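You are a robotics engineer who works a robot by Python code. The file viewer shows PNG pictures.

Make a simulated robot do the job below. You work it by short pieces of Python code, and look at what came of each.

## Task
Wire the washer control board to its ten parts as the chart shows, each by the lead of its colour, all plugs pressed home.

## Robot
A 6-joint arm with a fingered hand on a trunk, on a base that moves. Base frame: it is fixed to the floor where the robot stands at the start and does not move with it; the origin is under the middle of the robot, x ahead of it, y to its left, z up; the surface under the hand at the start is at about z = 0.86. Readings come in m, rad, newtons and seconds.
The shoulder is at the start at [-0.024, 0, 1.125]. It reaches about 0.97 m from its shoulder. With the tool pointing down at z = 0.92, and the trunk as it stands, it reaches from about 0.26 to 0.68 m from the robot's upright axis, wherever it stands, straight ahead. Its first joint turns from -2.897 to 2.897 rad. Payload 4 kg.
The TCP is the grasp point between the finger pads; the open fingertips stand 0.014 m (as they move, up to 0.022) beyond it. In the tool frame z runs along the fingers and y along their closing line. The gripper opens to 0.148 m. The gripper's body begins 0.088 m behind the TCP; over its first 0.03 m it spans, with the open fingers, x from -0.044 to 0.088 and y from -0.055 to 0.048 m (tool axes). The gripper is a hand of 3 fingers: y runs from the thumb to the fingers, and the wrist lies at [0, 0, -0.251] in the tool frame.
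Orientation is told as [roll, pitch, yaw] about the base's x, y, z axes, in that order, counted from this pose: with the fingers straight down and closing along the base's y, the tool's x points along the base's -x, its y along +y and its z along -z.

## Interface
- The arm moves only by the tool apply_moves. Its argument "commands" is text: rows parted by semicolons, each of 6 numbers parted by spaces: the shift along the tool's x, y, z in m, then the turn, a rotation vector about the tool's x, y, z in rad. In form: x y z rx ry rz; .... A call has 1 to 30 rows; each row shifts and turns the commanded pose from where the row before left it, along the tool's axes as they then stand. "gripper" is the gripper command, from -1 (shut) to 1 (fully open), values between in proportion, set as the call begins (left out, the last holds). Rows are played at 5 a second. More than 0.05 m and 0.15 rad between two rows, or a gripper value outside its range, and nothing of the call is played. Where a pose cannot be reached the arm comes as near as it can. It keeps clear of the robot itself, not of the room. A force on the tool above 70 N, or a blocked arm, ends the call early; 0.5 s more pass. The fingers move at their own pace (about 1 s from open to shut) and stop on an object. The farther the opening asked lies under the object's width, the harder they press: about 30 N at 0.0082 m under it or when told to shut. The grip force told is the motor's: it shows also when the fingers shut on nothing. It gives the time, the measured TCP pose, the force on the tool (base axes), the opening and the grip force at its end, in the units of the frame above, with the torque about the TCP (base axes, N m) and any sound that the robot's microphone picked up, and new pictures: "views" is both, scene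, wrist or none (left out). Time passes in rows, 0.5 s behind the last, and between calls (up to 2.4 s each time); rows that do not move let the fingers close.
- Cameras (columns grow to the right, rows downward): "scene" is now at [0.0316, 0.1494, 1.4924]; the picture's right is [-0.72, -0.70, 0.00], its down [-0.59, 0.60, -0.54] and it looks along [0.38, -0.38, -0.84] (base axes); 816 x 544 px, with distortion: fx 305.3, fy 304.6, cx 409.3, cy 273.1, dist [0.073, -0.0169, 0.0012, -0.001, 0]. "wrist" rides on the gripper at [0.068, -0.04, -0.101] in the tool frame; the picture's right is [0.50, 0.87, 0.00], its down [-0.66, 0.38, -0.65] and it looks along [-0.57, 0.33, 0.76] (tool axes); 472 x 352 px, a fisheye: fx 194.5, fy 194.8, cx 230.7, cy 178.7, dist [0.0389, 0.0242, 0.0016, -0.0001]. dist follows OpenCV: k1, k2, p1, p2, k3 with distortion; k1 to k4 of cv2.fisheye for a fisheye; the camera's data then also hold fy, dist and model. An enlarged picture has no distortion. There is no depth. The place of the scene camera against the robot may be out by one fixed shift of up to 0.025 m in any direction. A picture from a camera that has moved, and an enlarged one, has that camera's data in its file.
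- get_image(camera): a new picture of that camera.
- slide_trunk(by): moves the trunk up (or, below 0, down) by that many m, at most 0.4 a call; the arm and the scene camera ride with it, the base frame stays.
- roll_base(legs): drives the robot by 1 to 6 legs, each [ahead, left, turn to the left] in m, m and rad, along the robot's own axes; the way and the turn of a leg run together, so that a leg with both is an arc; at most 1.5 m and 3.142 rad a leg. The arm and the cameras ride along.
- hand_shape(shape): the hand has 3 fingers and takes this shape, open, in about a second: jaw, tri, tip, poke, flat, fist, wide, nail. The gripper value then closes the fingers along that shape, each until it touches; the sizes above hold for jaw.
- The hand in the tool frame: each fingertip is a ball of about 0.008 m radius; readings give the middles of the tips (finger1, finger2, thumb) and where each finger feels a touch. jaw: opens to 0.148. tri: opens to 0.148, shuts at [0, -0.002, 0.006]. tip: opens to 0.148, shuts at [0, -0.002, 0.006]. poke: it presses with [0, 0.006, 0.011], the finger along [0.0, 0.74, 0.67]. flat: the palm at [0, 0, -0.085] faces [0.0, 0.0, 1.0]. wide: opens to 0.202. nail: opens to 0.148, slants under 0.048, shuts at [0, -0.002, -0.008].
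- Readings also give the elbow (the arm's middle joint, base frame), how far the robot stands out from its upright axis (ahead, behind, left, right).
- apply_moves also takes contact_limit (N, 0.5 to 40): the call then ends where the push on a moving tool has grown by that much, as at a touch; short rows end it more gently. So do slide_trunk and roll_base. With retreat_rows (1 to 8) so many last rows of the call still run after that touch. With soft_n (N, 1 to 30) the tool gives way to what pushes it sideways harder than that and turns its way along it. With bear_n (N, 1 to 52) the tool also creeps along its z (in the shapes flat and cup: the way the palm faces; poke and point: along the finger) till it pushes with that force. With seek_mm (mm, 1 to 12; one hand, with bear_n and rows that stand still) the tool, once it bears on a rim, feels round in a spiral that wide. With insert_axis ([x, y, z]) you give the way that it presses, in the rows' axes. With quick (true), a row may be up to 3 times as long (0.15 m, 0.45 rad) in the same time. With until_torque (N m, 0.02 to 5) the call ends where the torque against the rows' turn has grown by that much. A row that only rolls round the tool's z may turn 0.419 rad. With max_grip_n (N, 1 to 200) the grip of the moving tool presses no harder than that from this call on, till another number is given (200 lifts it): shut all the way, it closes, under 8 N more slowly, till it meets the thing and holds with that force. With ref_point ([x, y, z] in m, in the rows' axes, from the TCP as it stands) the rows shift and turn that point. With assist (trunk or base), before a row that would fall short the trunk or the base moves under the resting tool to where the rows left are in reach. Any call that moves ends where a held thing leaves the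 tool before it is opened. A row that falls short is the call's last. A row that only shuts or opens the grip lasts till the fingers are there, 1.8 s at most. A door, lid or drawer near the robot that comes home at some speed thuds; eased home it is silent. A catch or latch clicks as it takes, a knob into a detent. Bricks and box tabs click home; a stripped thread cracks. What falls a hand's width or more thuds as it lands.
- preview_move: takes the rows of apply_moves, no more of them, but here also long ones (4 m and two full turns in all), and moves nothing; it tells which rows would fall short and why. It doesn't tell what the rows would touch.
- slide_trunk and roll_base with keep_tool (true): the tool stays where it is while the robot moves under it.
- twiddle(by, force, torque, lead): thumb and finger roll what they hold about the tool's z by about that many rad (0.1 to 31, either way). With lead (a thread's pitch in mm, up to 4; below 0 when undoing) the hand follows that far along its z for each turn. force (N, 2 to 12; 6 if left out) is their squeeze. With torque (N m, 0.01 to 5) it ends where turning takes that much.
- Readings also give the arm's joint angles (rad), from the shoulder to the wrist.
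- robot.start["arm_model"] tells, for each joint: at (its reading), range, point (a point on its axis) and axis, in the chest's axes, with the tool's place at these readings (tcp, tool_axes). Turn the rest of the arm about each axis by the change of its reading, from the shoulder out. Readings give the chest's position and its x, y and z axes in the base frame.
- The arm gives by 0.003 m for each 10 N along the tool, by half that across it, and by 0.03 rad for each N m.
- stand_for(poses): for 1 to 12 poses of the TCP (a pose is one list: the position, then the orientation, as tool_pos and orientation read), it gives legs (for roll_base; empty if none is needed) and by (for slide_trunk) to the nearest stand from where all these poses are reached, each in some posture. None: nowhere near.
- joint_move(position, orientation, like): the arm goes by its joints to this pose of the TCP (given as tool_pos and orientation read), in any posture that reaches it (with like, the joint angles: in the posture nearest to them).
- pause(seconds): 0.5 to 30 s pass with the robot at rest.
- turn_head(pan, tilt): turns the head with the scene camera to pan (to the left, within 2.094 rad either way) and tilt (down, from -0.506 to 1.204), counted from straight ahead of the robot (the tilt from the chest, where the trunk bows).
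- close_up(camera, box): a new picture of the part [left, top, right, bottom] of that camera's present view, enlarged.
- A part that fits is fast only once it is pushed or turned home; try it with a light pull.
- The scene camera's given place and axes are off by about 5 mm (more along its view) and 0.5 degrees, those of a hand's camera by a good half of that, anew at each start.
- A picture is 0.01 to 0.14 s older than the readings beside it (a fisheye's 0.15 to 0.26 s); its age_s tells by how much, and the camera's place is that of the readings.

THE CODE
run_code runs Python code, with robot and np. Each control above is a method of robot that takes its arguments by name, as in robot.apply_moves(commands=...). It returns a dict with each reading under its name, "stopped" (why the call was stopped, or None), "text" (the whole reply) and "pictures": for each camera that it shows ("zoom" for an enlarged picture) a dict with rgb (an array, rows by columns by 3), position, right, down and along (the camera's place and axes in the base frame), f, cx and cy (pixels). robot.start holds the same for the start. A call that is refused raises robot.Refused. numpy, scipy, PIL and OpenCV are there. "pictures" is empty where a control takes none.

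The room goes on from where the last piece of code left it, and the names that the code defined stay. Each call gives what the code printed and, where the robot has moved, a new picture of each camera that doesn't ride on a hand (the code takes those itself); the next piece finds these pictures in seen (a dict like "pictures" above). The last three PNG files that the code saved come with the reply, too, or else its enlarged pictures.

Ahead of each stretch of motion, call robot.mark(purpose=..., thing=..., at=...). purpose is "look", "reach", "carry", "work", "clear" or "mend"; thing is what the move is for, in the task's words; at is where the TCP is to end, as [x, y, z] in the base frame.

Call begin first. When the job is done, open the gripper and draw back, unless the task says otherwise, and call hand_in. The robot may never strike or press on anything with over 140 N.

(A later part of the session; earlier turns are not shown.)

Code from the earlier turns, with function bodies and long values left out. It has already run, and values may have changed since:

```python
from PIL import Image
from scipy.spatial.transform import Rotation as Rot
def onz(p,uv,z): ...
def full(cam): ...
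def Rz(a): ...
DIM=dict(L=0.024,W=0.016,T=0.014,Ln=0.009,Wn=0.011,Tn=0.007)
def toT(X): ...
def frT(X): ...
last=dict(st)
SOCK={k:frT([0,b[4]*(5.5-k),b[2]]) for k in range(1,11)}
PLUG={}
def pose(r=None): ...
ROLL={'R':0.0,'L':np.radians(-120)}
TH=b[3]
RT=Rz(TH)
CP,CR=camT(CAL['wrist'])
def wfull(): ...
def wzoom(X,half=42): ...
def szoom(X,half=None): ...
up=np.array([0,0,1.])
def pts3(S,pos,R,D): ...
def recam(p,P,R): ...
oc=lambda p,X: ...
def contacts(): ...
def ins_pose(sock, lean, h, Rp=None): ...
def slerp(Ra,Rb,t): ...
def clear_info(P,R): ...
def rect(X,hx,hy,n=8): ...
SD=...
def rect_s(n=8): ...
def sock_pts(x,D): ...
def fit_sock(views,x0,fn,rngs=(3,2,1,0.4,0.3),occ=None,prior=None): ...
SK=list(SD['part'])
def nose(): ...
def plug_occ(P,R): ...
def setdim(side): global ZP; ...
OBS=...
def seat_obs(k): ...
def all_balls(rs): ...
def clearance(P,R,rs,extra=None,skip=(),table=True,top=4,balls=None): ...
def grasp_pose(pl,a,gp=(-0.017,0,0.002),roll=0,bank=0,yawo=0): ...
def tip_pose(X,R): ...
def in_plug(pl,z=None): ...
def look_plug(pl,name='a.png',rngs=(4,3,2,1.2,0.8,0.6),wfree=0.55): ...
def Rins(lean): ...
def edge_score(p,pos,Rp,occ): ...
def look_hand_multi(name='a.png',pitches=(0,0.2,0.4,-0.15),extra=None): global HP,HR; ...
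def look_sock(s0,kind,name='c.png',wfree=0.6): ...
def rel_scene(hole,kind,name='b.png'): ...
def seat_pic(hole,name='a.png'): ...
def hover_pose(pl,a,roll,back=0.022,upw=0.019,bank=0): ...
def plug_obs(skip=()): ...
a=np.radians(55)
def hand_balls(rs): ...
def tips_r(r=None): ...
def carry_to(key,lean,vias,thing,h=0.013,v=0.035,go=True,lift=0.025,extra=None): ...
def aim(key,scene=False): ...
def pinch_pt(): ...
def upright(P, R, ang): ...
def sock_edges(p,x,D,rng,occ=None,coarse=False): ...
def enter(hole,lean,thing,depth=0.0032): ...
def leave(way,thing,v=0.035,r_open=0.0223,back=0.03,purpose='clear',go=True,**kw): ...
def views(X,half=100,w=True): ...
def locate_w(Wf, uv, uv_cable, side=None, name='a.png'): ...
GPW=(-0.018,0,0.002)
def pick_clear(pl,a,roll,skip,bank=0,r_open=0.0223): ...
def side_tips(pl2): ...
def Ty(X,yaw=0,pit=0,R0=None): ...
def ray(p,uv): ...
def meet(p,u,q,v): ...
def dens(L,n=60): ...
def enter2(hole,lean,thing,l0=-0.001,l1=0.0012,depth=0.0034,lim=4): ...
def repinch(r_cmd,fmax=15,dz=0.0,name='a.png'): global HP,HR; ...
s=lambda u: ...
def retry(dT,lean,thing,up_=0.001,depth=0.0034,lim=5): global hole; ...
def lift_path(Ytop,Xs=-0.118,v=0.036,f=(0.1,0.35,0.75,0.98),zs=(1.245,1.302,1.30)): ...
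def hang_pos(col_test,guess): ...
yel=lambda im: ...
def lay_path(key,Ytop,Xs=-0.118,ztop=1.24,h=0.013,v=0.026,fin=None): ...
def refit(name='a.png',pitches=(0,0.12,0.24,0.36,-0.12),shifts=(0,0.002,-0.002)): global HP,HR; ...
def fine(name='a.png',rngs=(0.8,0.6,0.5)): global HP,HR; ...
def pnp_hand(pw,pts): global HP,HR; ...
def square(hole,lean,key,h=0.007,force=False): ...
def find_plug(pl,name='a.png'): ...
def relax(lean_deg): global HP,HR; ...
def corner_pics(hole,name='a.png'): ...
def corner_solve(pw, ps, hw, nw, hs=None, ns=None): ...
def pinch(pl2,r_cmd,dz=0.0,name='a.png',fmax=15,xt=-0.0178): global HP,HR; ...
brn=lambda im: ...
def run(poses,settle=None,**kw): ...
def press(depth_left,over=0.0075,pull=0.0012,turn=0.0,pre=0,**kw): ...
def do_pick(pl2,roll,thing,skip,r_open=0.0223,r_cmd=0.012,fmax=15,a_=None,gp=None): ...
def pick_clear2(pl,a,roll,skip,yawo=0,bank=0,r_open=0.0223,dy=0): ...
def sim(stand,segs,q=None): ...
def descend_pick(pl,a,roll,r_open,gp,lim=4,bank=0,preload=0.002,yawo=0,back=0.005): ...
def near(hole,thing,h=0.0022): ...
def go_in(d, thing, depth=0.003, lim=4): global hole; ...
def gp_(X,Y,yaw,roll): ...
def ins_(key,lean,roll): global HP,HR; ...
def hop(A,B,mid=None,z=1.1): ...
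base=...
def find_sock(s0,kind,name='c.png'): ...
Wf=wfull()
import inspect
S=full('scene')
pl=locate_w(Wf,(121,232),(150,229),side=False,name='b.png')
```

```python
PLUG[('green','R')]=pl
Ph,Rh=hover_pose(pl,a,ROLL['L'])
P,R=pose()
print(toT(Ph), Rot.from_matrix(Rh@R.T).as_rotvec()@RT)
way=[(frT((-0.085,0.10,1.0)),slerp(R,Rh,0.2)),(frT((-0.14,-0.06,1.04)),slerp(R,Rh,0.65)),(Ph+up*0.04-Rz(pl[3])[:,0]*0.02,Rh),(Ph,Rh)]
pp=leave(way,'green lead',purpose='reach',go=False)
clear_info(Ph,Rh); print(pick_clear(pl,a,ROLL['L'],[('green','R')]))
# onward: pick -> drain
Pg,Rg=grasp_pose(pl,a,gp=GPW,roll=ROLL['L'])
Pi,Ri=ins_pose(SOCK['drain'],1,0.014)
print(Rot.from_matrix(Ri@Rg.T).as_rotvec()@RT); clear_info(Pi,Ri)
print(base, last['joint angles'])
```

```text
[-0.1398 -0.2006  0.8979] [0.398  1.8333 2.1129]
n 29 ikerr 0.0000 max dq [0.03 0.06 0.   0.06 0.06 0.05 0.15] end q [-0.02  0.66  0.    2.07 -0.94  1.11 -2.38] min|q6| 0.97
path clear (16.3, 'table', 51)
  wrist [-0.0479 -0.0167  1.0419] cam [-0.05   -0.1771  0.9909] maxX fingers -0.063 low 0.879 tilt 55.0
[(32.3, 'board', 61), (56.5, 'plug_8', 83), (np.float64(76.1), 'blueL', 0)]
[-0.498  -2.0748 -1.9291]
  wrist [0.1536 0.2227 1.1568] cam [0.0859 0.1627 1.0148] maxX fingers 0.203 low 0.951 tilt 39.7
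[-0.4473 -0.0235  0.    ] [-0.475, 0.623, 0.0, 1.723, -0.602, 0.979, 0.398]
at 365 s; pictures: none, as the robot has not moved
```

```python
for P_,R_ in pp[::3]: print(toT(P_),'cam',toT(P_+R_@CP))
Wf=wfull(); im=Image.fromarray(Wf['rgb']).resize((1416,1056),Image.BICUBIC); im.save('a.png')
```

```text
[0.0006 0.1016 0.9067] cam [-0.0713  0.1859  0.9775]
[-0.01    0.116   0.9586] cam [-0.0833  0.1918  1.037 ]
[-0.0744  0.1028  0.9952] cam [-0.1444  0.1549  1.0935]
[-0.1085  0.0819  1.0136] cam [-0.1646  0.1117  1.1287]
[-0.1277  0.0359  1.0281] cam [-0.1614  0.0477  1.1546]
[-0.1373 -0.0196  1.0374] cam [-0.1425 -0.0196  1.1688]
[-0.14   -0.0681  1.0394] cam [-0.1145 -0.072   1.1682]
[-0.1355 -0.113   1.0172] cam [-0.0806 -0.1123  1.1367]
[-0.1302 -0.1576  0.9718] cam [-0.0512 -0.1447  1.076 ]
[-0.1368 -0.1958  0.9099] cam [-0.047  -0.1723  1.003 ]
at 365 s; pictures: a.png
```

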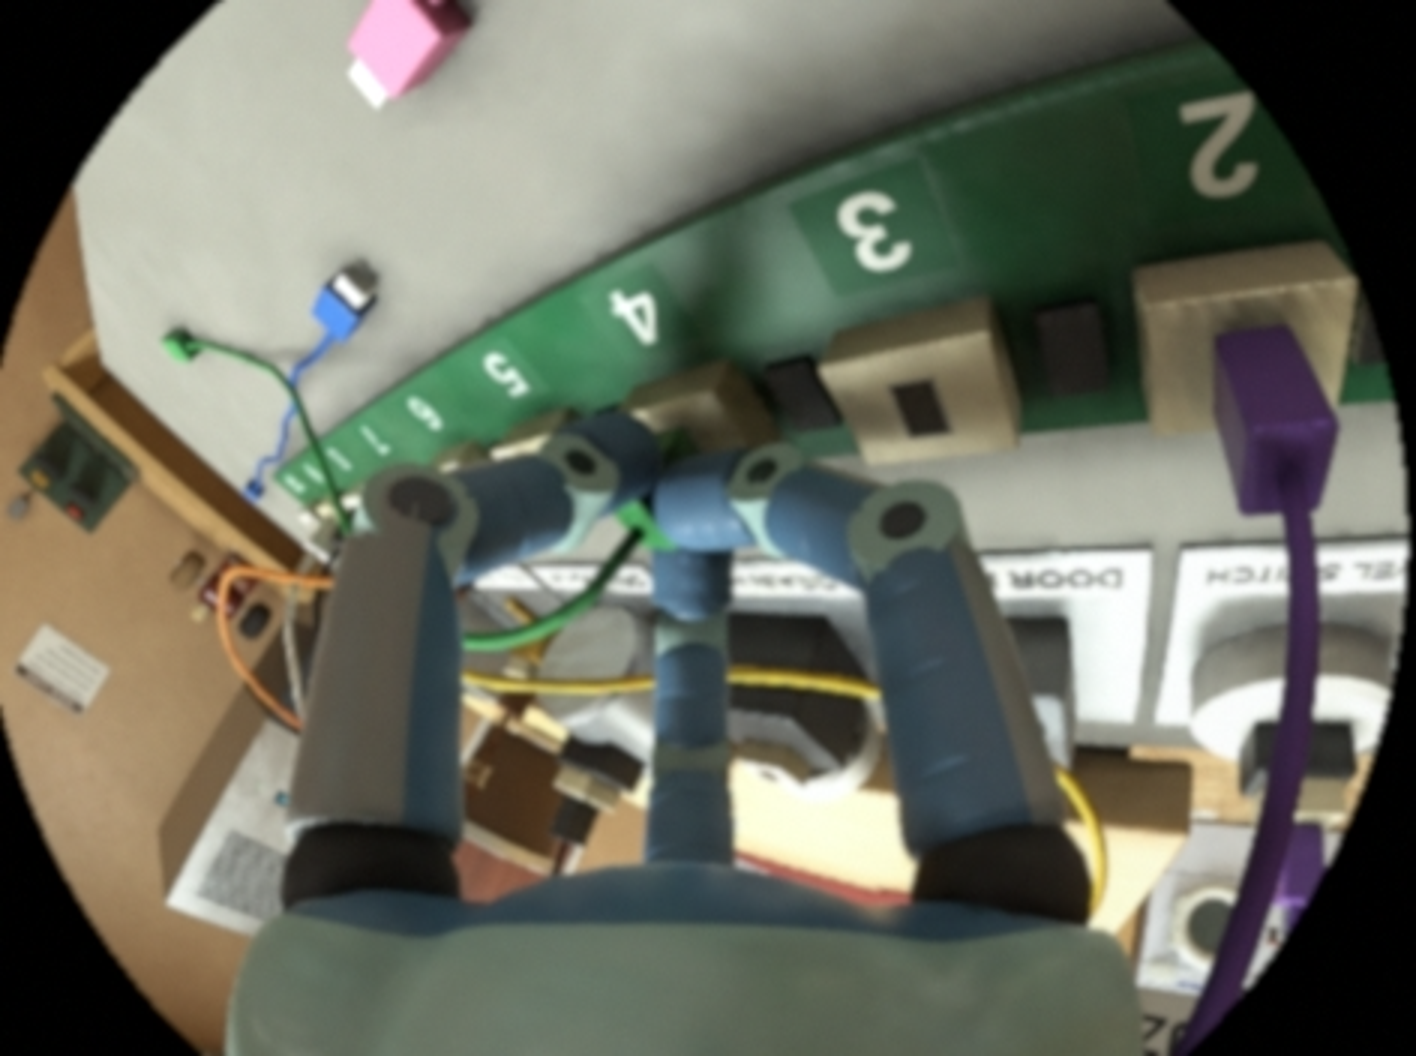

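```python
pp=leave(way,'green lead',purpose='reach')
pl2=find_plug(pl)
Wf=wfull(); Image.fromarray(Wf['rgb']).resize((944,704),Image.BICUBIC).save('b.png')
```

```text
n 29 ikerr 0.0000 max dq [0.03 0.06 0.   0.06 0.06 0.05 0.15] end q [-0.02  0.66  0.    2.07 -0.94  1.11 -2.38] min|q6| 0.97
path clear (16.3, 'table', 51)
t 371.8 stop None T [-0.1409 -0.1994  0.9032] F [0.3, -0.6, -0.9] M [-0.02, -0.02, -0.01] gap 0.0297 gf 0.0
    {'mean force': [-0.17, 0.31, -0.42], 'fingertips': [[0.0182, 0.0103, 0.0058], [-0.0195, 0.0109, 0.0064], [-0.0004, -0.0221, 0.0062]], 'joint angles': [-0.017, 0.649, 0.0, 2.068, -0.937, 1.122, -2.379], "joints allow a turn about the tool's z of": [5.236, -0.524], 'stops so far': 1}
score 41.83965819672147 [-0.0007 -0.0015  0.    ]
plug moved by [0.001  0.0005 0.001 ] -0.004 fit 0.079 free dz 0.0014 0.052 | T [-0.1568 -0.2365  0.8677] yaw -2.071
at 372 s; pictures: scene, a.png, b.png
```

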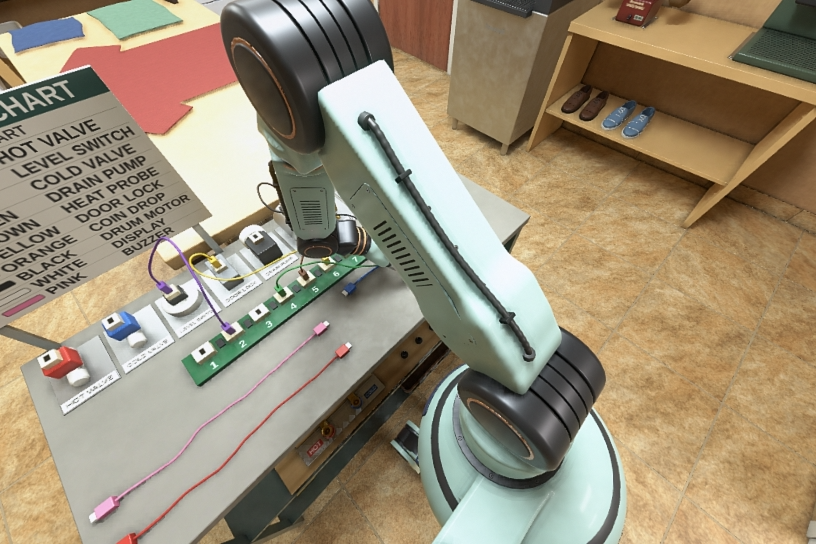

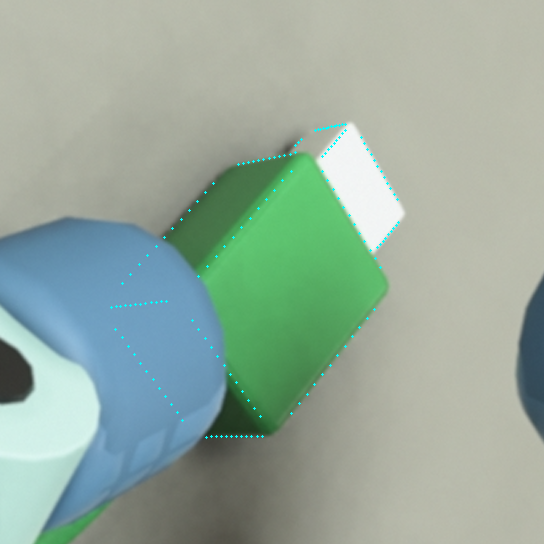

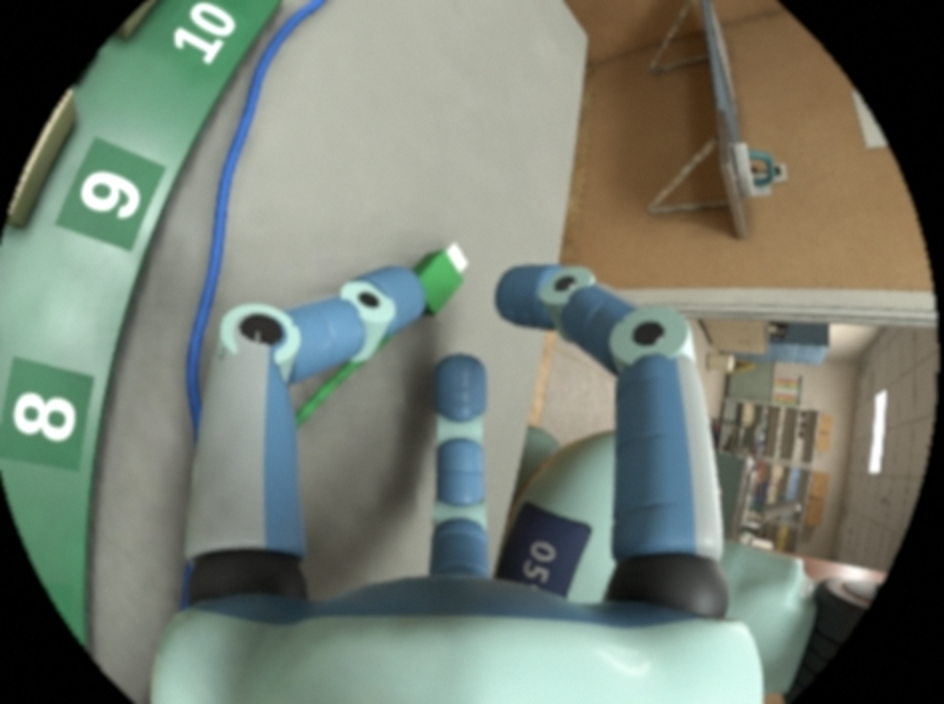

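```python
pl3=do_pick(pl2,ROLL['L'],'green lead',[('green','R')],0.0223,0.012,15)
```

```text
[(30.9, 'board', 61), (52.7, 'plug_8', 83), (np.float64(78.8), 'blueL', 0)]
t 374.9 stop None T [-0.1472 -0.22    0.8809] F [0.9, 1.6, 6.0] M [-0.01, -0.07, 0.01] gap 0.0284 gf 0.0
    {'fingertips': [[0.0182, 0.0103, 0.0058], [-0.0195, 0.0109, 0.0064], [0.0003, -0.0212, 0.0051]], 'touch': [None, [-0.0256, 0.0104, 0.0115], [-0.0052, -0.0223, 0.0152]], 'joint angles': [0.04, 0.696, 0.0, 2.061, -0.97, 1.08, -2.346], "joints allow a turn about the tool's z of": [5.236, -0.524], 'a touch in row 9; it went on from row 12': '', 'stops so far': 1}
off target [0.0015 0.0016 0.001 ] tips z [0.0345, 0.0076, 0.0094]
plug moved by [ 0.0024  0.0002 -0.0008] 0.003 fit 0.047 free dz 0.0002 0.042 | T [-0.1544 -0.2363  0.8669] yaw -2.068
[[-0.0192 -0.0206  0.0009]
 [-0.0195  0.0171  0.0027]]
t 376.1 stop None T [-0.1464 -0.2215  0.8779] F [0.2, -0.4, 3.4] M [-0.07, -0.02, 0.02] gap 0.0173 gf 14.9
    {'mean force': [1.13, -0.21, 3.63], 'fingertips': [[0.005, 0.0021, 0.0], [-0.0118, 0.01, 0.0057], [0.0005, -0.0148, 0.0046]], 'touch': [[-0.0018, 0.0052, 0.0096], [-0.0102, 0.006, 0.0042], [-0.0016, -0.0098, 0.0046]], 'joint angles': [0.042, 0.705, 0.0, 2.056, -0.974, 1.079, -2.346], "joints allow a turn about the tool's z of": [5.236, -0.524], 'stops so far': 1}
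in hand shift [ 0.0001 -0.     -0.0002 -0.0008 -0.0004 -0.0026] fit 0.039 score 31
   lean 34.7 deg
   tip [-0.016   0.0008  0.0151] touch [-0.0111 -0.0051  0.0057]
   tip [-0.0187 -0.0134  0.0021] touch [-0.0199 -0.009   0.0028]
   tip [-0.0179  0.0143  0.0033] touch [-0.0181  0.0089  0.0035]
[0.0019 0.0007 0.0218]
at 376 s; pictures: scene, b.png, a.png
```

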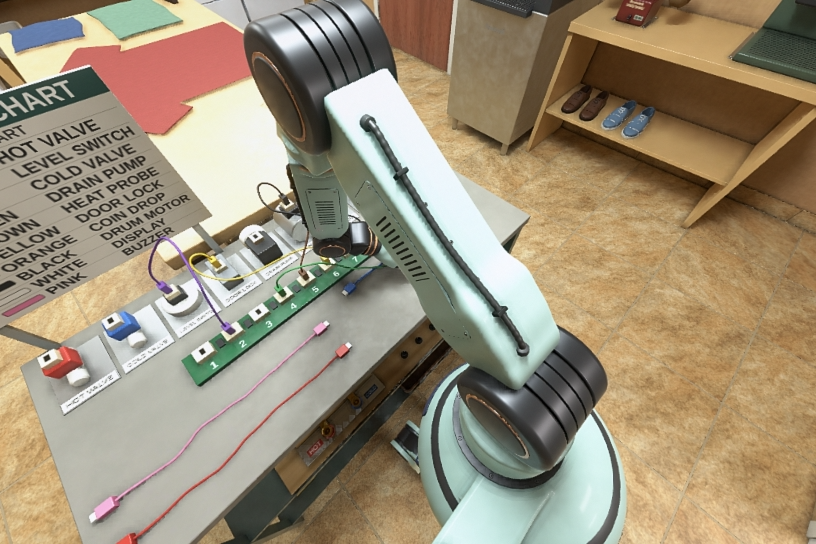

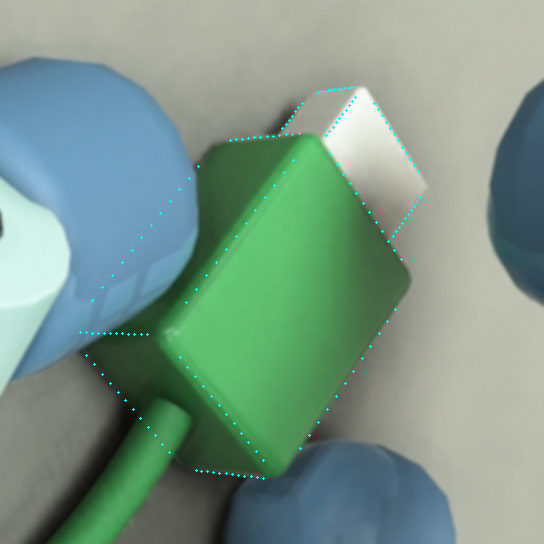

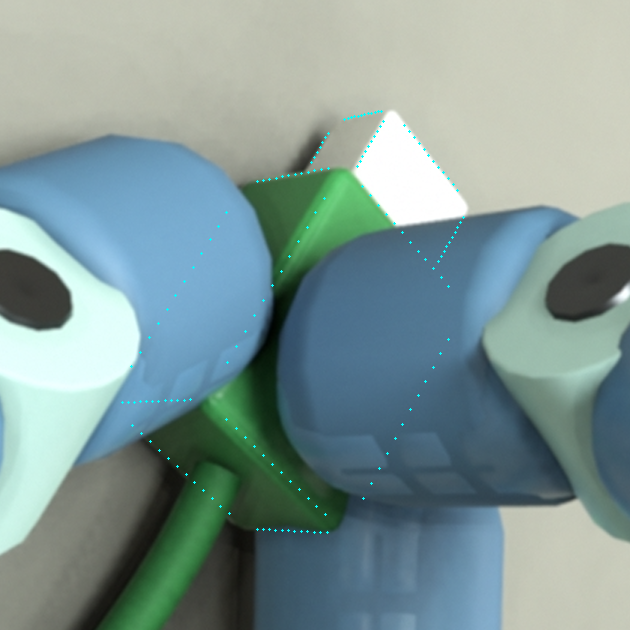

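```python
relax(33)
vias=[((-0.125,-0.185,1.01),0.1),((-0.04,-0.07,1.14),0.5),((0.085,0.035,1.13),0.9),((0.14,0.06,1.05),1.0)]
pp=carry_to('drain',1,vias,'green lead',h=0.014,go=False)
print([k for k in OBS if 'chart' in k],[OBS[k] for k in OBS if 'chart' in k])
for P_,R_ in pp[::3]: print(toT(P_),'cam',toT(P_+R_@CP),'wrist',toT(P_-R_[:,2]*0.251), 'len %.2f'%np.linalg.norm(P_-SOCK[4]-up*0.025))
```

```text
lean 33.004311495091514
n 31 ikerr 0.0000 max dq [0.02 0.09 0.   0.06 0.07 0.07 0.13] end q [-0.35  0.86  0.    1.07 -0.62  1.33  0.16] min|q6| 1.08
path clear (23.4, 'chart', 87) seat [(7.9, 'drain_s', 25), (19.0, 'drain', 20), (22.3, 'plug_door', 9)]
  wrist [0.1426 0.1975 1.178 ] cam [0.0838 0.157  1.0255] maxX fingers 0.199 low 0.955 tilt 33.0
['chart'] [((0.222, 0.09, 0.965), (0.24, 0.515, 1.3))]
[-0.1464 -0.2215  0.89  ] cam [-0.0561 -0.2017  0.9834] wrist [-0.0482 -0.0416  1.0348] len 0.34
[-0.133  -0.1981  0.9846] cam [-0.0542 -0.1874  1.0892] wrist [-0.0296 -0.028   1.1375] len 0.33
[-0.1101 -0.162   1.0495] cam [-0.0544 -0.161   1.1686] wrist [-0.004  -0.0077  1.2167] len 0.31
[-0.0859 -0.1263  1.1008] cam [-0.0603 -0.1285  1.2297] wrist [0.0153 0.0116 1.2845] len 0.30
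[-0.0587 -0.091   1.1336] cam [-0.0643 -0.0881  1.2649] wrist [0.03   0.0339 1.3325] len 0.29
[-0.028  -0.0574  1.1399] cam [-0.0623 -0.0419  1.2658] wrist [0.0422 0.0591 1.3509] len 0.27
[ 0.0059 -0.0236  1.1386] cam [-0.051   0.0105  1.2521] wrist [0.0537 0.0903 1.3571] len 0.25
[0.0443 0.0088 1.1352] cam [-0.0261  0.0653  1.2308] wrist [0.0689 0.1263 1.3557] len 0.24
[0.0896 0.0375 1.1283] cam [0.0161 0.117  1.2028] wrist [0.093  0.1639 1.3451] len 0.24
[0.1432 0.0607 1.0392] cam [0.0746 0.1566 1.0972] wrist [0.1333 0.197  1.2497] len 0.19
[0.1525 0.0611 0.9675] cam [0.0838 0.157  1.0255] wrist [0.1426 0.1975 1.178 ] len 0.16
at 376 s; pictures: none, as the robot has not moved
```

```python
pp=carry_to('drain',1,vias,'green lead',h=0.014,go=True)
refit(pitches=(0,0.12,-0.12),shifts=(0,)); hole=find_sock(SOCK['drain'],'part')
```

```text
n 31 ikerr 0.0000 max dq [0.02 0.09 0.   0.06 0.07 0.07 0.13] end q [-0.35  0.86  0.    1.07 -0.62  1.33  0.16] min|q6| 1.08
path clear (23.4, 'chart', 87) seat [(7.9, 'drain_s', 25), (19.0, 'drain', 20), (22.3, 'plug_door', 9)]
  wrist [0.1426 0.1975 1.178 ] cam [0.0838 0.157  1.0255] maxX fingers 0.199 low 0.955 tilt 33.0
t 383.6 stop None T [0.1522 0.0585 0.9659] F [-0.5, -0.4, 0.0] M [-0.02, 0.02, 0.0] gap 0.0164 gf 10.6
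    {'mean force': [0.02, 0.13, -0.23], 'fingertips': [[0.0003, 0.0011, -0.0003], [-0.0139, 0.0085, 0.0061], [-0.0004, -0.0157, 0.0049]], 'touch': [[-0.0045, 0.0011, 0.0072], [-0.0115, 0.0056, 0.0065], [-0.0022, -0.011, 0.0057]], 'joint angles': [-0.344, 0.855, 0.0, 1.075, -0.614, 1.321, 0.155], "joints allow a turn about the tool's z of": [2.793, -3.142], 'stops so far': 1}
in hand shift [ 0.0001 -0.     -0.0002  0.0029 -0.0028 -0.0012] fit 0.017 score 25
   lean 32.7 deg
   tip [-0.0192 -0.0002  0.014 ] touch [-0.0152 -0.0028  0.0064]
   tip [-0.0192 -0.0137  0.0032] touch [-0.0183 -0.01    0.0035]
   tip [-0.0188  0.0141  0.0037] touch [-0.018   0.0091  0.0039]
socket shift [-0.0002  0.0011  0.    ] yaw -0.005 fit 0.006 | free [-0.0004  0.0015  0.0003] 0.017 [8 8 4 4] | nose-hole [ 0.0002 -0.0066  0.0121]
at 384 s; pictures: scene, a.png, c.png
```

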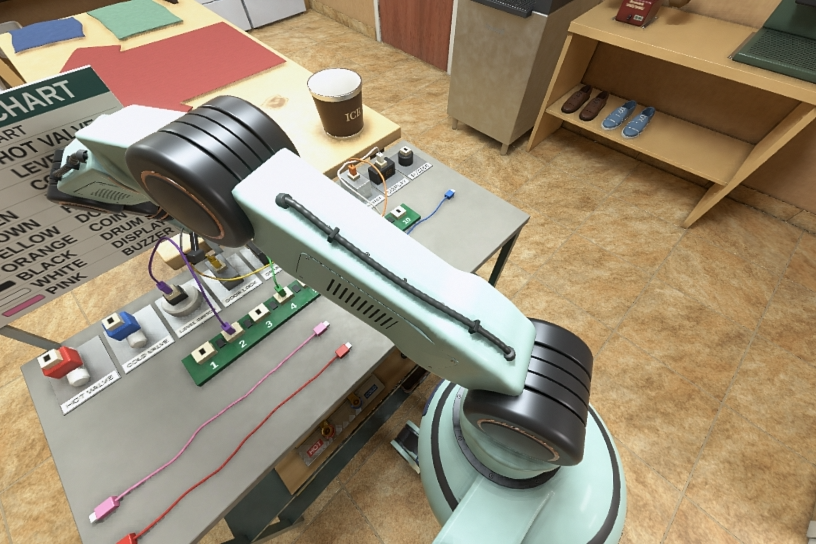

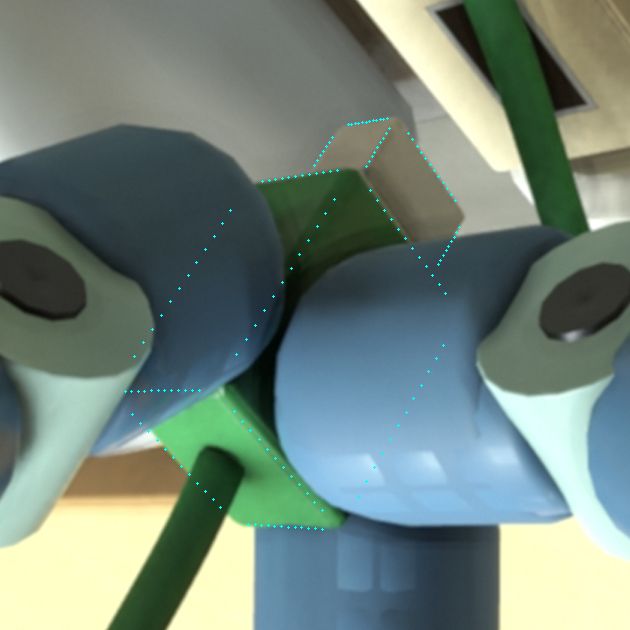

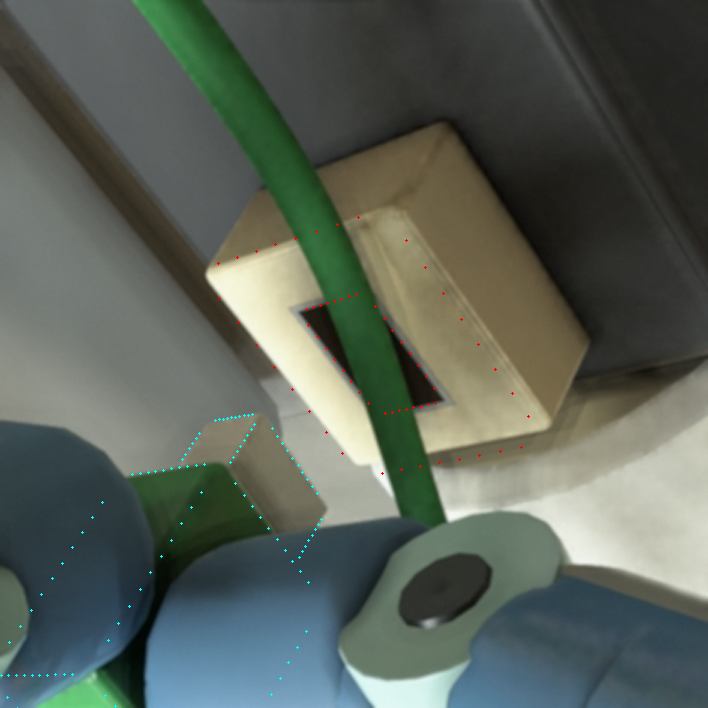

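```python
Wf=wfull(); Image.fromarray(Wf['rgb']).resize((1416,1056),Image.BICUBIC).save('a.png')
ps=szoom(frT((0.08,0.1,0.96)),70); Image.fromarray(ps['rgb']).save('b.png')
```

```text
at 384 s; pictures: a.png, b.png
```

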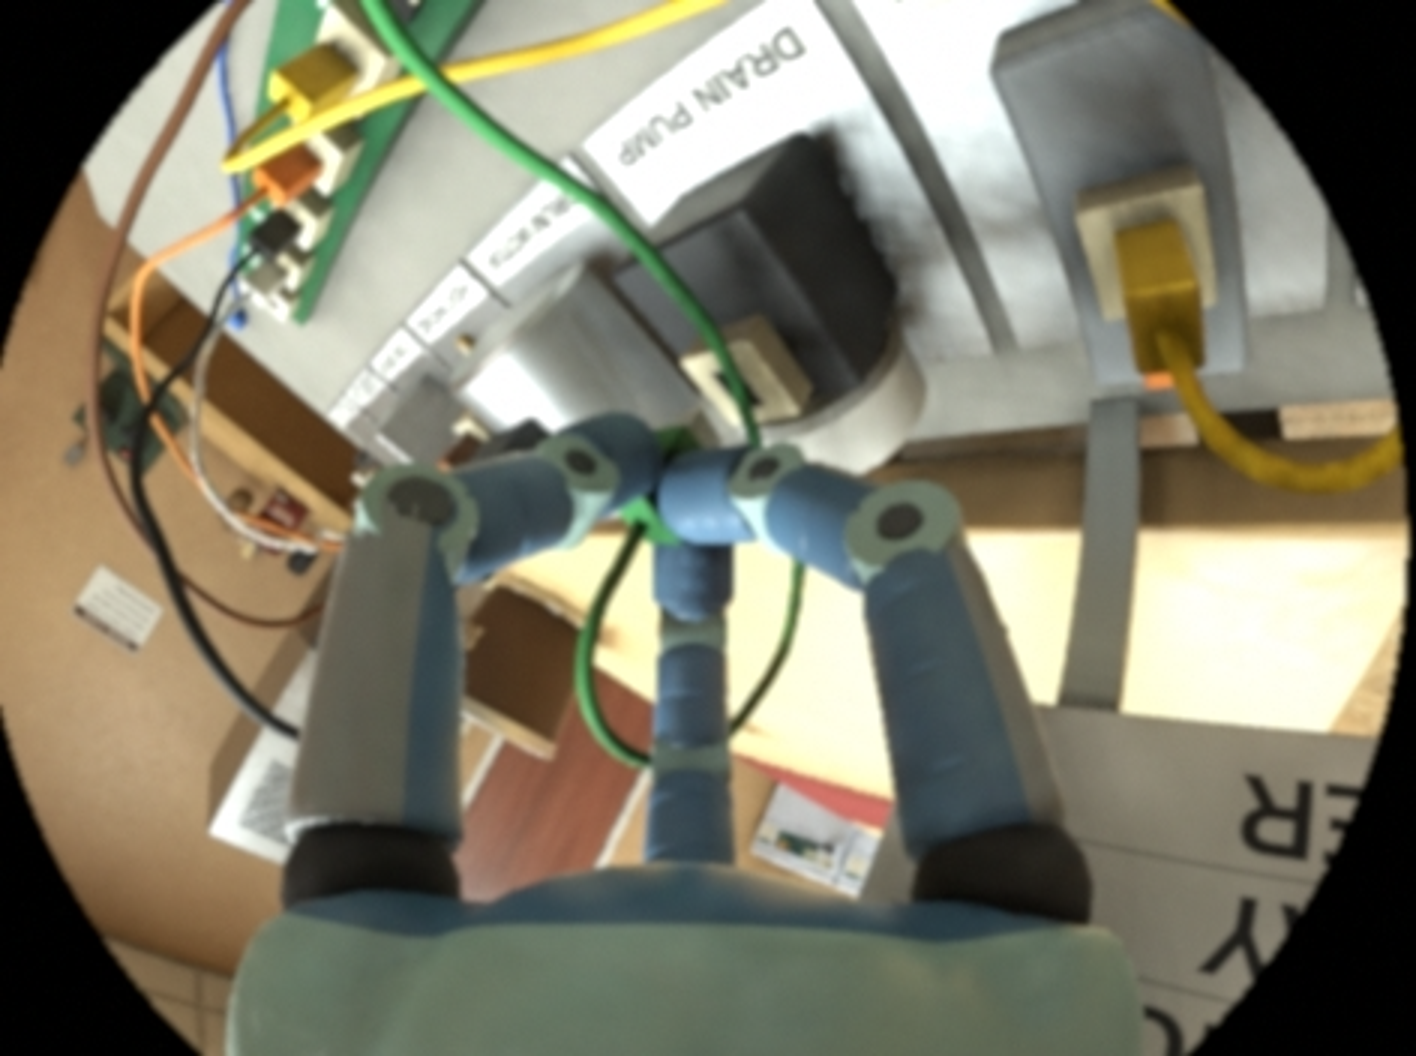

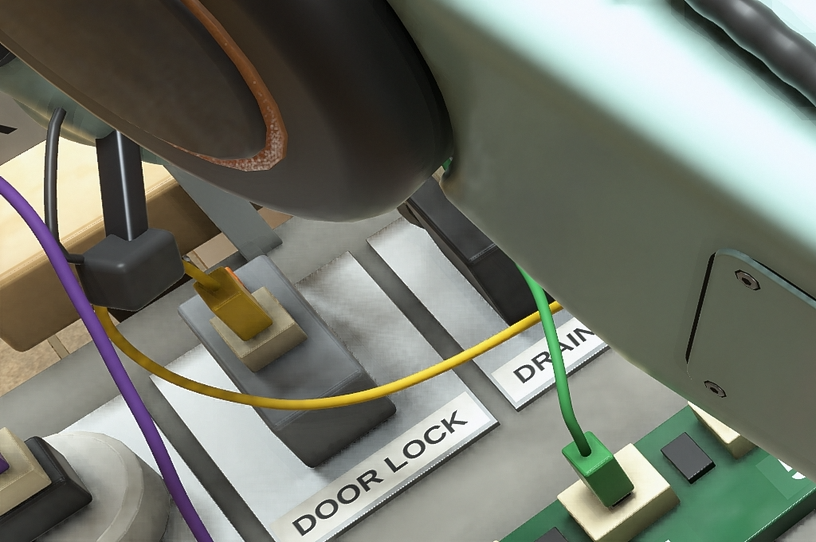

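```python
pw=wzoom(SOCK['drain']+up*0.003,30); Image.fromarray(pw['rgb']).resize((pw['rgb'].shape[1]*2,pw['rgb'].shape[0]*2),Image.BICUBIC).save('a.png'); print(pw['rgb'].shape)
print(toT(hole),toT(SOCK['drain']),toT(nose()))
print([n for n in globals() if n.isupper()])
```

```text
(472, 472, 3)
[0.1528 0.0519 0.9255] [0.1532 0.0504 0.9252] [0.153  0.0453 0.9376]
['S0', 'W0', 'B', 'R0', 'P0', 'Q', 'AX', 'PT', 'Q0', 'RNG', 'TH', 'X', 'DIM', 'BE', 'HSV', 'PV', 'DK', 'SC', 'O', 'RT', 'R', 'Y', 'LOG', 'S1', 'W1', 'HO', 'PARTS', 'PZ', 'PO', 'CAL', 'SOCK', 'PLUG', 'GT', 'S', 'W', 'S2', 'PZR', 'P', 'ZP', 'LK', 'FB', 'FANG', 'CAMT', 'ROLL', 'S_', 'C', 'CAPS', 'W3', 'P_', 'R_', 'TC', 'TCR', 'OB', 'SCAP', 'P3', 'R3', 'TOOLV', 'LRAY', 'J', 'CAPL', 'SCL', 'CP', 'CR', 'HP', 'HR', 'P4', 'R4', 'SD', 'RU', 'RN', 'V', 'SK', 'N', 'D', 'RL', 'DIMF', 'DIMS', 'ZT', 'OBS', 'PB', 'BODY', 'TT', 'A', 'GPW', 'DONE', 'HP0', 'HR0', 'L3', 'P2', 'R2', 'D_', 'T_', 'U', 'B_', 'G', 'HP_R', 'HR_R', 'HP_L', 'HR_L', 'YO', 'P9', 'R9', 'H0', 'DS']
at 384 s; pictures: a.png
```

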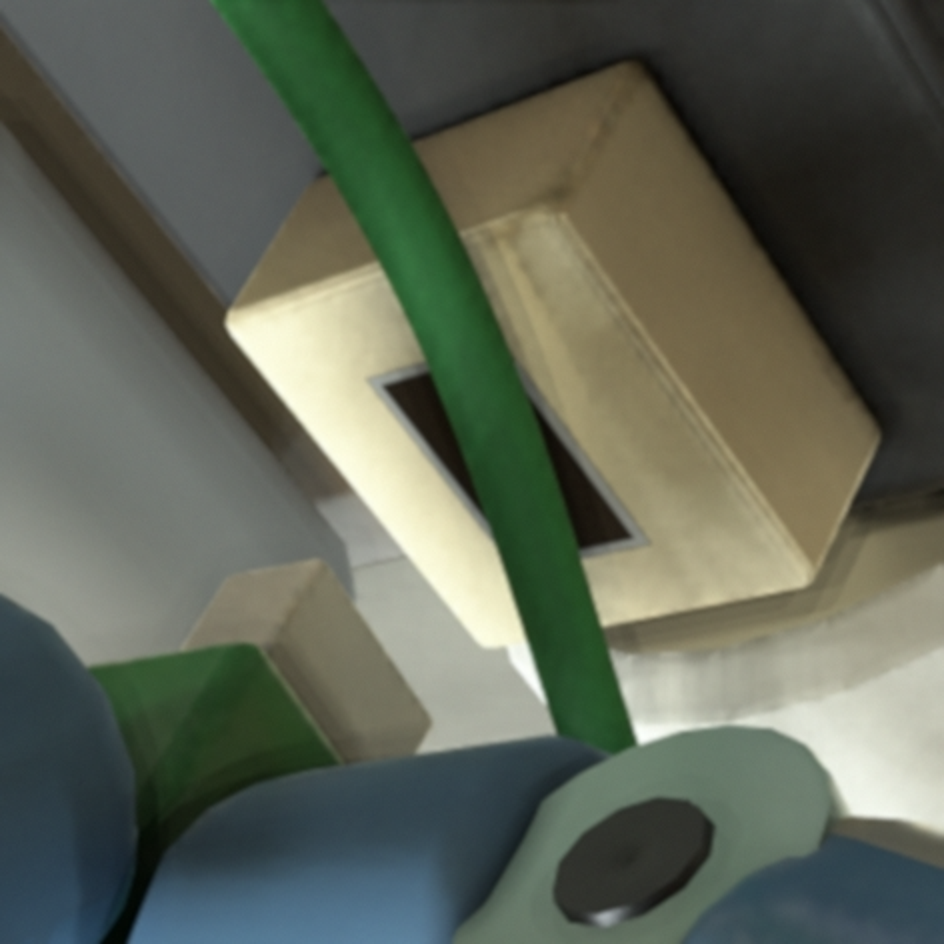

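```python
z=SOCK['drain'][2]
A_=onz(pw,np.array([(227,320),(563,207),(812,582),(484,647)])/2,z); H_=onz(pw,np.array([(384,385),(634,538)])/2,z)
for c in list(A_)+list(H_): print(toT(c))
print('centre',toT(A_.mean(0)),toT(H_.mean(0)),'sides',[round(np.linalg.norm(A_[i]-A_[(i+1)%4]),4) for i in range(4)], 'diag',(H_[1]-H_[0])@RT)
print(DIM, SD if 'SD' in globals() else None, SK)
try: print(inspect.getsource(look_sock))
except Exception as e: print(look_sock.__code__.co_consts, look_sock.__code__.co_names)
```

```text
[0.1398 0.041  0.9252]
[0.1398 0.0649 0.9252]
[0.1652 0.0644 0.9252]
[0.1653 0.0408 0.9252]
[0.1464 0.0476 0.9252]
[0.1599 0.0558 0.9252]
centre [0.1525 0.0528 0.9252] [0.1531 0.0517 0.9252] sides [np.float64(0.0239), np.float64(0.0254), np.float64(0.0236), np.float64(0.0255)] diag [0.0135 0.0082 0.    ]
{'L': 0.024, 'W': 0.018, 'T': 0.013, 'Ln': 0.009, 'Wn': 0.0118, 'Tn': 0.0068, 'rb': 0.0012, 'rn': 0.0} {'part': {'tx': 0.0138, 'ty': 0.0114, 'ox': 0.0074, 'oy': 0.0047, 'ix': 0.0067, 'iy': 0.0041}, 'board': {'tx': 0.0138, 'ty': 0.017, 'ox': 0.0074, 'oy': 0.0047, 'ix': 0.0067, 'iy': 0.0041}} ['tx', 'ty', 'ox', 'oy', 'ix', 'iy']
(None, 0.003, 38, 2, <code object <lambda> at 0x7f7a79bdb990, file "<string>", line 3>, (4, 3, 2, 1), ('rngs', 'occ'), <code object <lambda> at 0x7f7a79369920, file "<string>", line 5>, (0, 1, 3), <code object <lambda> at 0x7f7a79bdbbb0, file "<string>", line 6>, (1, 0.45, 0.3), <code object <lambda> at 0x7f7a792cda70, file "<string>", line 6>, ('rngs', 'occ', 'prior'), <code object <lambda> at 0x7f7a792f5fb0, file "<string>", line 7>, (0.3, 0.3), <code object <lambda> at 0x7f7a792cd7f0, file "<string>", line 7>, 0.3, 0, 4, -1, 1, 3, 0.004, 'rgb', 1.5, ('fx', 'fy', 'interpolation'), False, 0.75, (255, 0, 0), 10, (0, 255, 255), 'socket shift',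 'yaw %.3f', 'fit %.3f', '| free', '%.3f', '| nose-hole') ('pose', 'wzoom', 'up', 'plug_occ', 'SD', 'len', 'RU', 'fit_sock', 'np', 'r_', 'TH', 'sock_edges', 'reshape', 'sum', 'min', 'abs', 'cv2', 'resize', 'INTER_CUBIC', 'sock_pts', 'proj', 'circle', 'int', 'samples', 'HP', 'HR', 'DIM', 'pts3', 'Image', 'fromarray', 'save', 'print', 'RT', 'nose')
at 384 s; pictures: none, as the robot has not moved
```

```python
hole=frT((0.1530,0.0518,0.9254))
hole=square(hole,1,'drain',h=0.0075)
pw,ps=near(hole,'green lead',h=0.0018)
```

```text
turn 0.076
t 384.8 stop None T [0.152  0.0647 0.962 ] F [-0.4, 0.8, -1.3] M [0.04, -0.02, -0.05] gap 0.0163 gf 7.1
    {'mean force': [-0.05, -0.26, -0.1], 'fingertips': [[0.0047, 0.0036, 0.0002], [-0.0139, 0.0085, 0.0061], [-0.0004, -0.0157, 0.0049]], 'touch': [None, [-0.011, 0.0054, 0.006], [-0.0033, -0.0107, 0.0057]], 'joint angles': [-0.354, 0.859, 0.0, 1.075, -0.616, 1.314, 0.096], "joints allow a turn about the tool's z of": [2.793, -2.967], 'stops so far': 1}
fine [ 0.0005 -0.0005 -0.0002  0.0165  0.001  -0.0009] fit 0.022 score 30 lean 32.6
   tip [-0.0166  0.0004  0.0182] touch None
   tip [-0.0197 -0.0131  0.0036] touch [-0.019  -0.009   0.0044]
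   tip [-0.0194  0.0146  0.0036] touch [-0.019   0.0088  0.0033]
socket shift [ 0.     -0.0009  0.    ] yaw -0.000 fit 0.021 | free [ 0.0005 -0.0017 -0.0007] 0.006 [2 2 6 8] | nose-hole [0.0001 0.0004 0.0078]
t 385.7 stop None T [0.1514 0.0661 0.9543] F [-0.3, 0.2, 0.1] M [-0.01, 0.0, -0.01] gap 0.0168 gf 7.2
    {'mean force': [-0.53, -0.26, -0.13], 'fingertips': [[0.0047, 0.0036, 0.0002], [-0.0139, 0.0085, 0.0061], [-0.0004, -0.0157, 0.0049]], 'touch': [None, [-0.0102, 0.0054, 0.0061], [-0.0032, -0.0114, 0.0049]], 'joint angles': [-0.353, 0.866, 0.0, 1.082, -0.618, 1.306, 0.103], "joints allow a turn about the tool's z of": [2.793, -2.967], 'stops so far': 1}
[-0.0004  0.0018  0.0001]
at 386 s; pictures: scene, c.png, a.png
```

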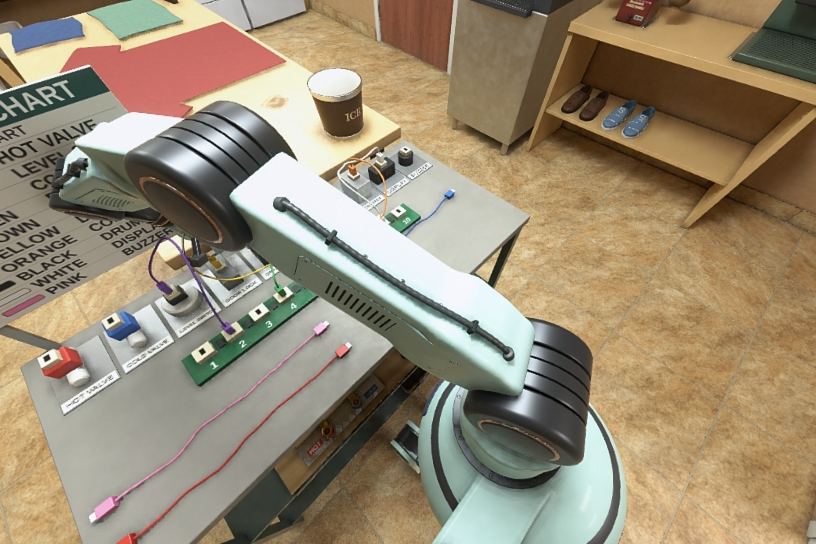

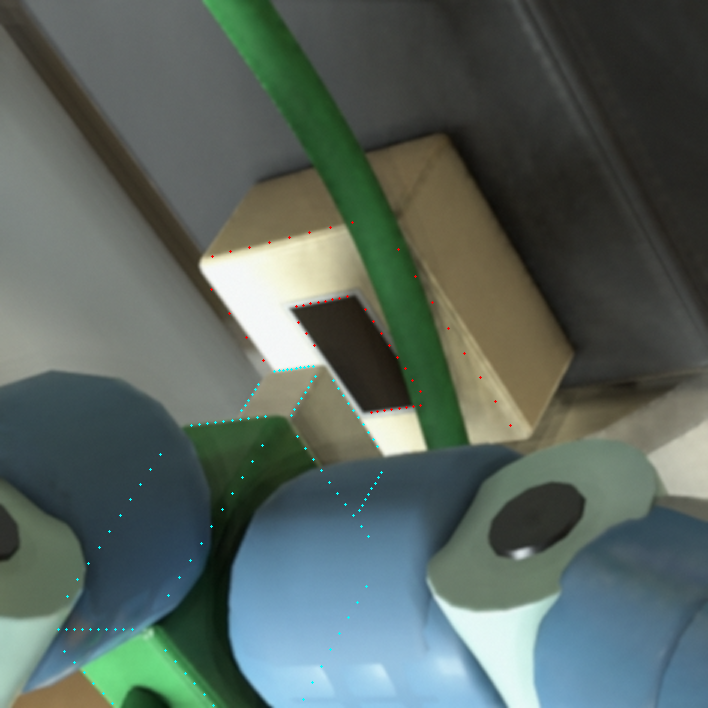

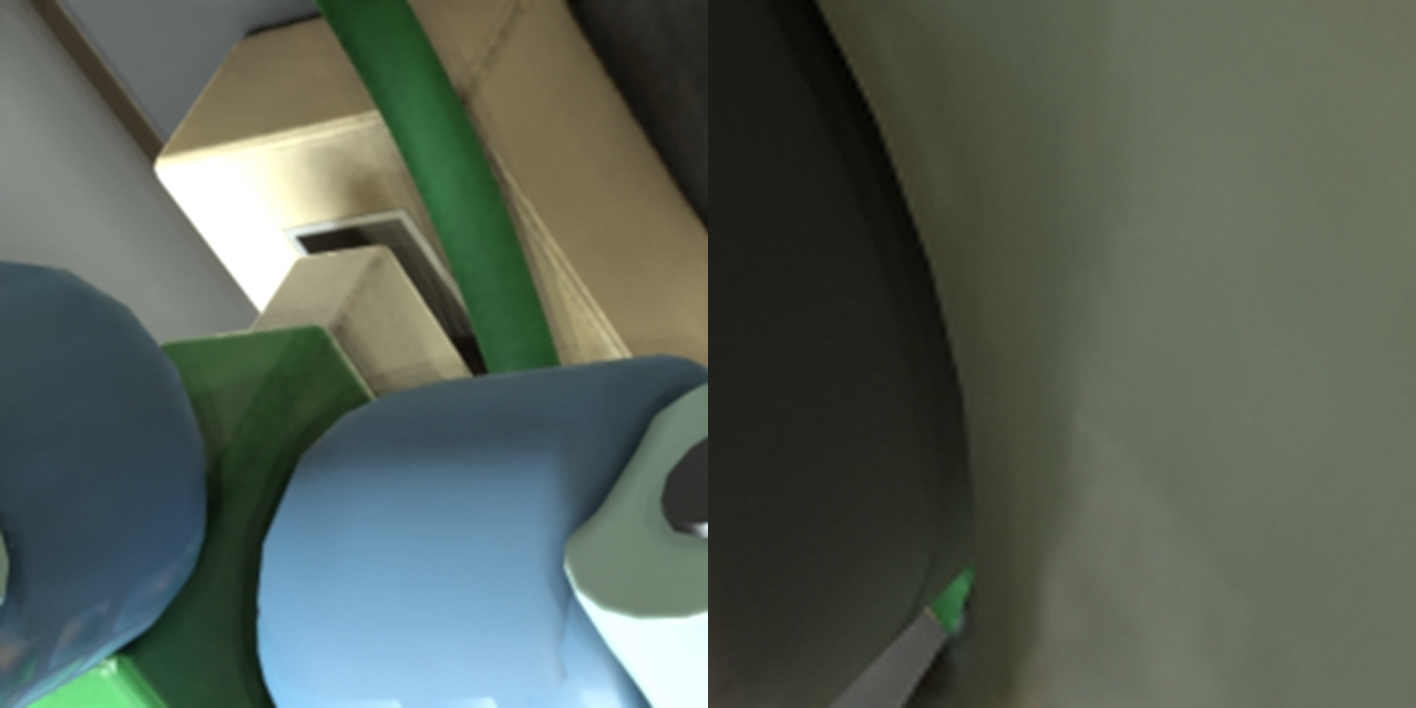

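```python
d1=corner_solve(pw,ps,(398,218),(385,247)); d2=corner_solve(pw,ps,(295,235),(302,256))
fine('a.png'); hole=look_sock(hole,'part','c.png')
```

```text
wrist [ 1.7893 -2.2353  0.    ] [ 0.7618 -1.1241 -1.    ]
wrist [ 1.5265 -0.5953  0.    ] [ 0.7582 -1.1938 -1.    ]
fine [-0.0006  0.0006  0.0011 -0.0074 -0.0066  0.0112] fit 0.062 score 35 lean 33.0
   tip [-0.0158 -0.0001  0.0172] touch None
   tip [-0.0192 -0.0135  0.0026] touch [-0.018  -0.009   0.0039]
   tip [-0.0186  0.0142  0.0028] touch [-0.0191  0.0091  0.0026]
socket shift [-0.0011 -0.0012  0.    ] yaw 0.000 fit 0.003 | free [    0.3902 -4530.5011     0.    ] 0.000 [0 0 0 0] | nose-hole [0.     0.0042 0.0007]
at 386 s; pictures: a.png, c.png
```

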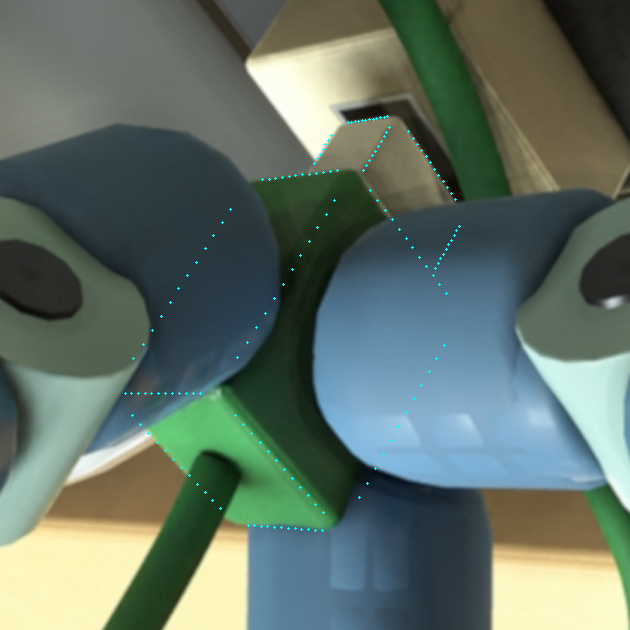

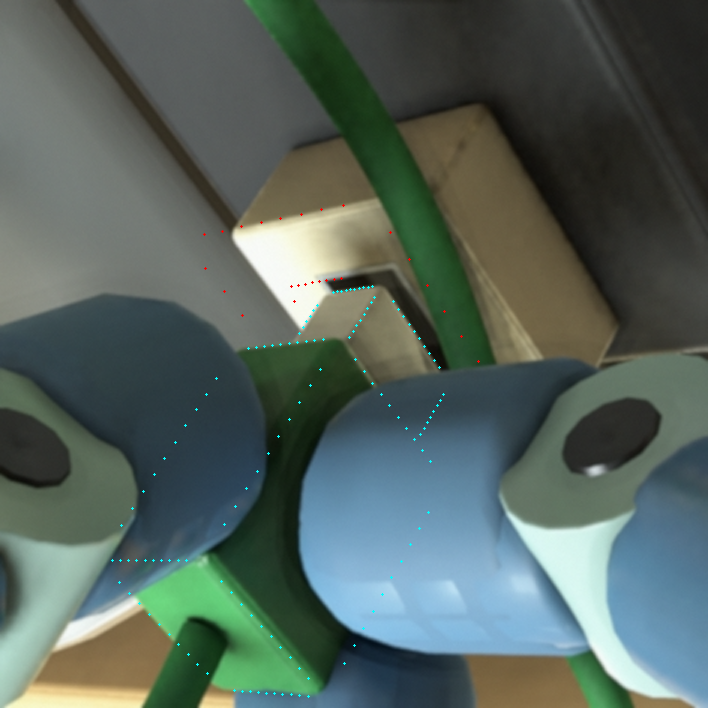

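```python
go_in(np.array([-0.0002,0.0002,0.0015]),'green lead')
```

```text
t 387.6 stop None T [0.1503 0.0665 0.9502] F [0.8, -0.8, 2.0] M [-0.01, 0.0, 0.01] gap 0.0168 gf 13.1
    {'mean force': [0.76, -0.64, 1.9], 'fingertips': [[0.0041, 0.0024, -0.0001], [-0.0139, 0.0085, 0.0061], [-0.0004, -0.0157, 0.0049]], 'touch': [None, [-0.012, 0.0043, 0.0054], [-0.0026, -0.0112, 0.0047]], 'joint angles': [-0.354, 0.871, 0.0, 1.086, -0.62, 1.297, 0.11], "joints allow a turn about the tool's z of": [2.793, -2.967], 'stops so far': 1}
[-0.0013  0.0006 -0.0026]
at 388 s; pictures: scene, a.png
```

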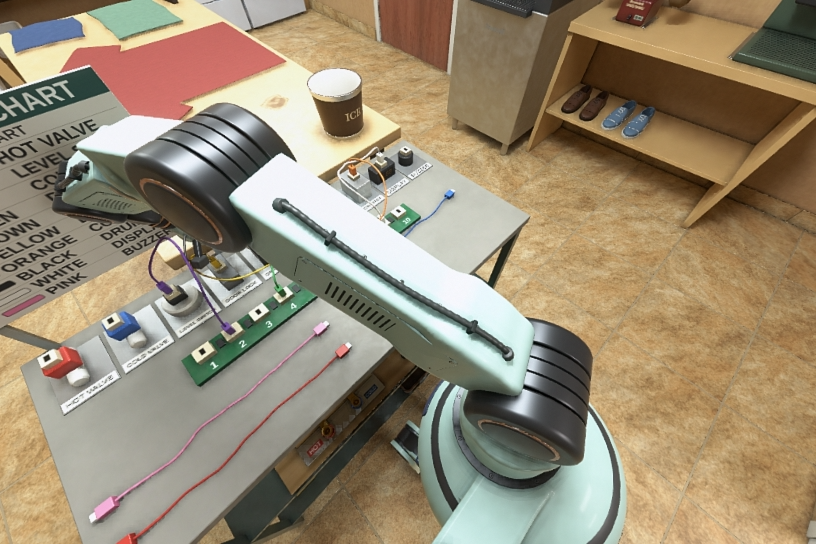

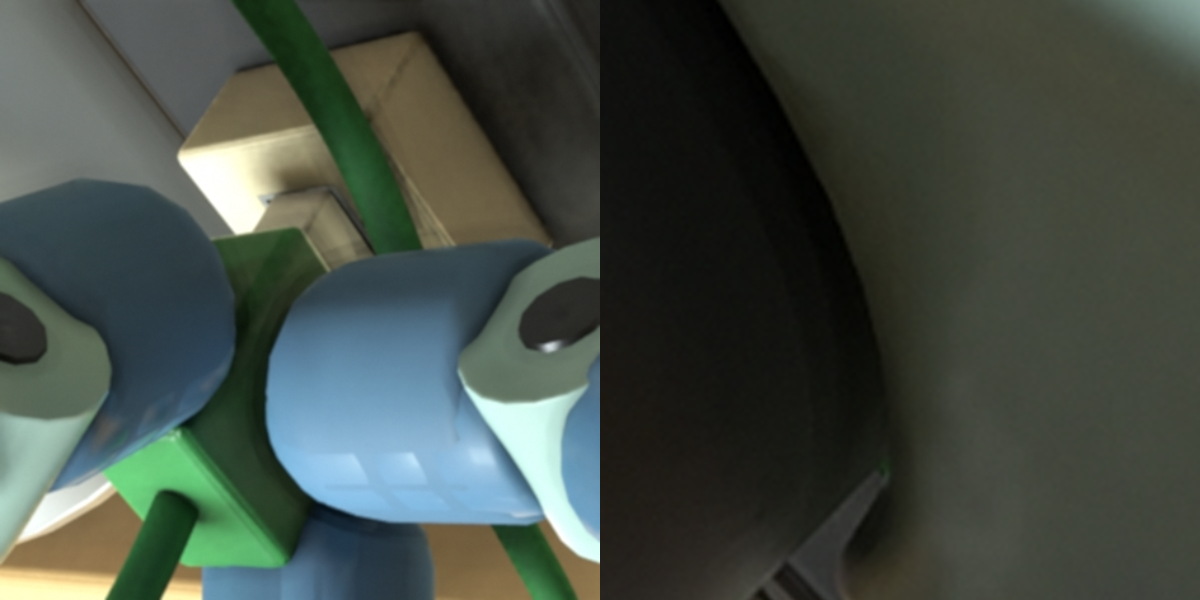

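```python
pw=wzoom(hole+up*0.001,10); Image.fromarray(pw['rgb']).resize((944,944),Image.BICUBIC).save('a.png')
```

```text
at 388 s; pictures: a.png
```

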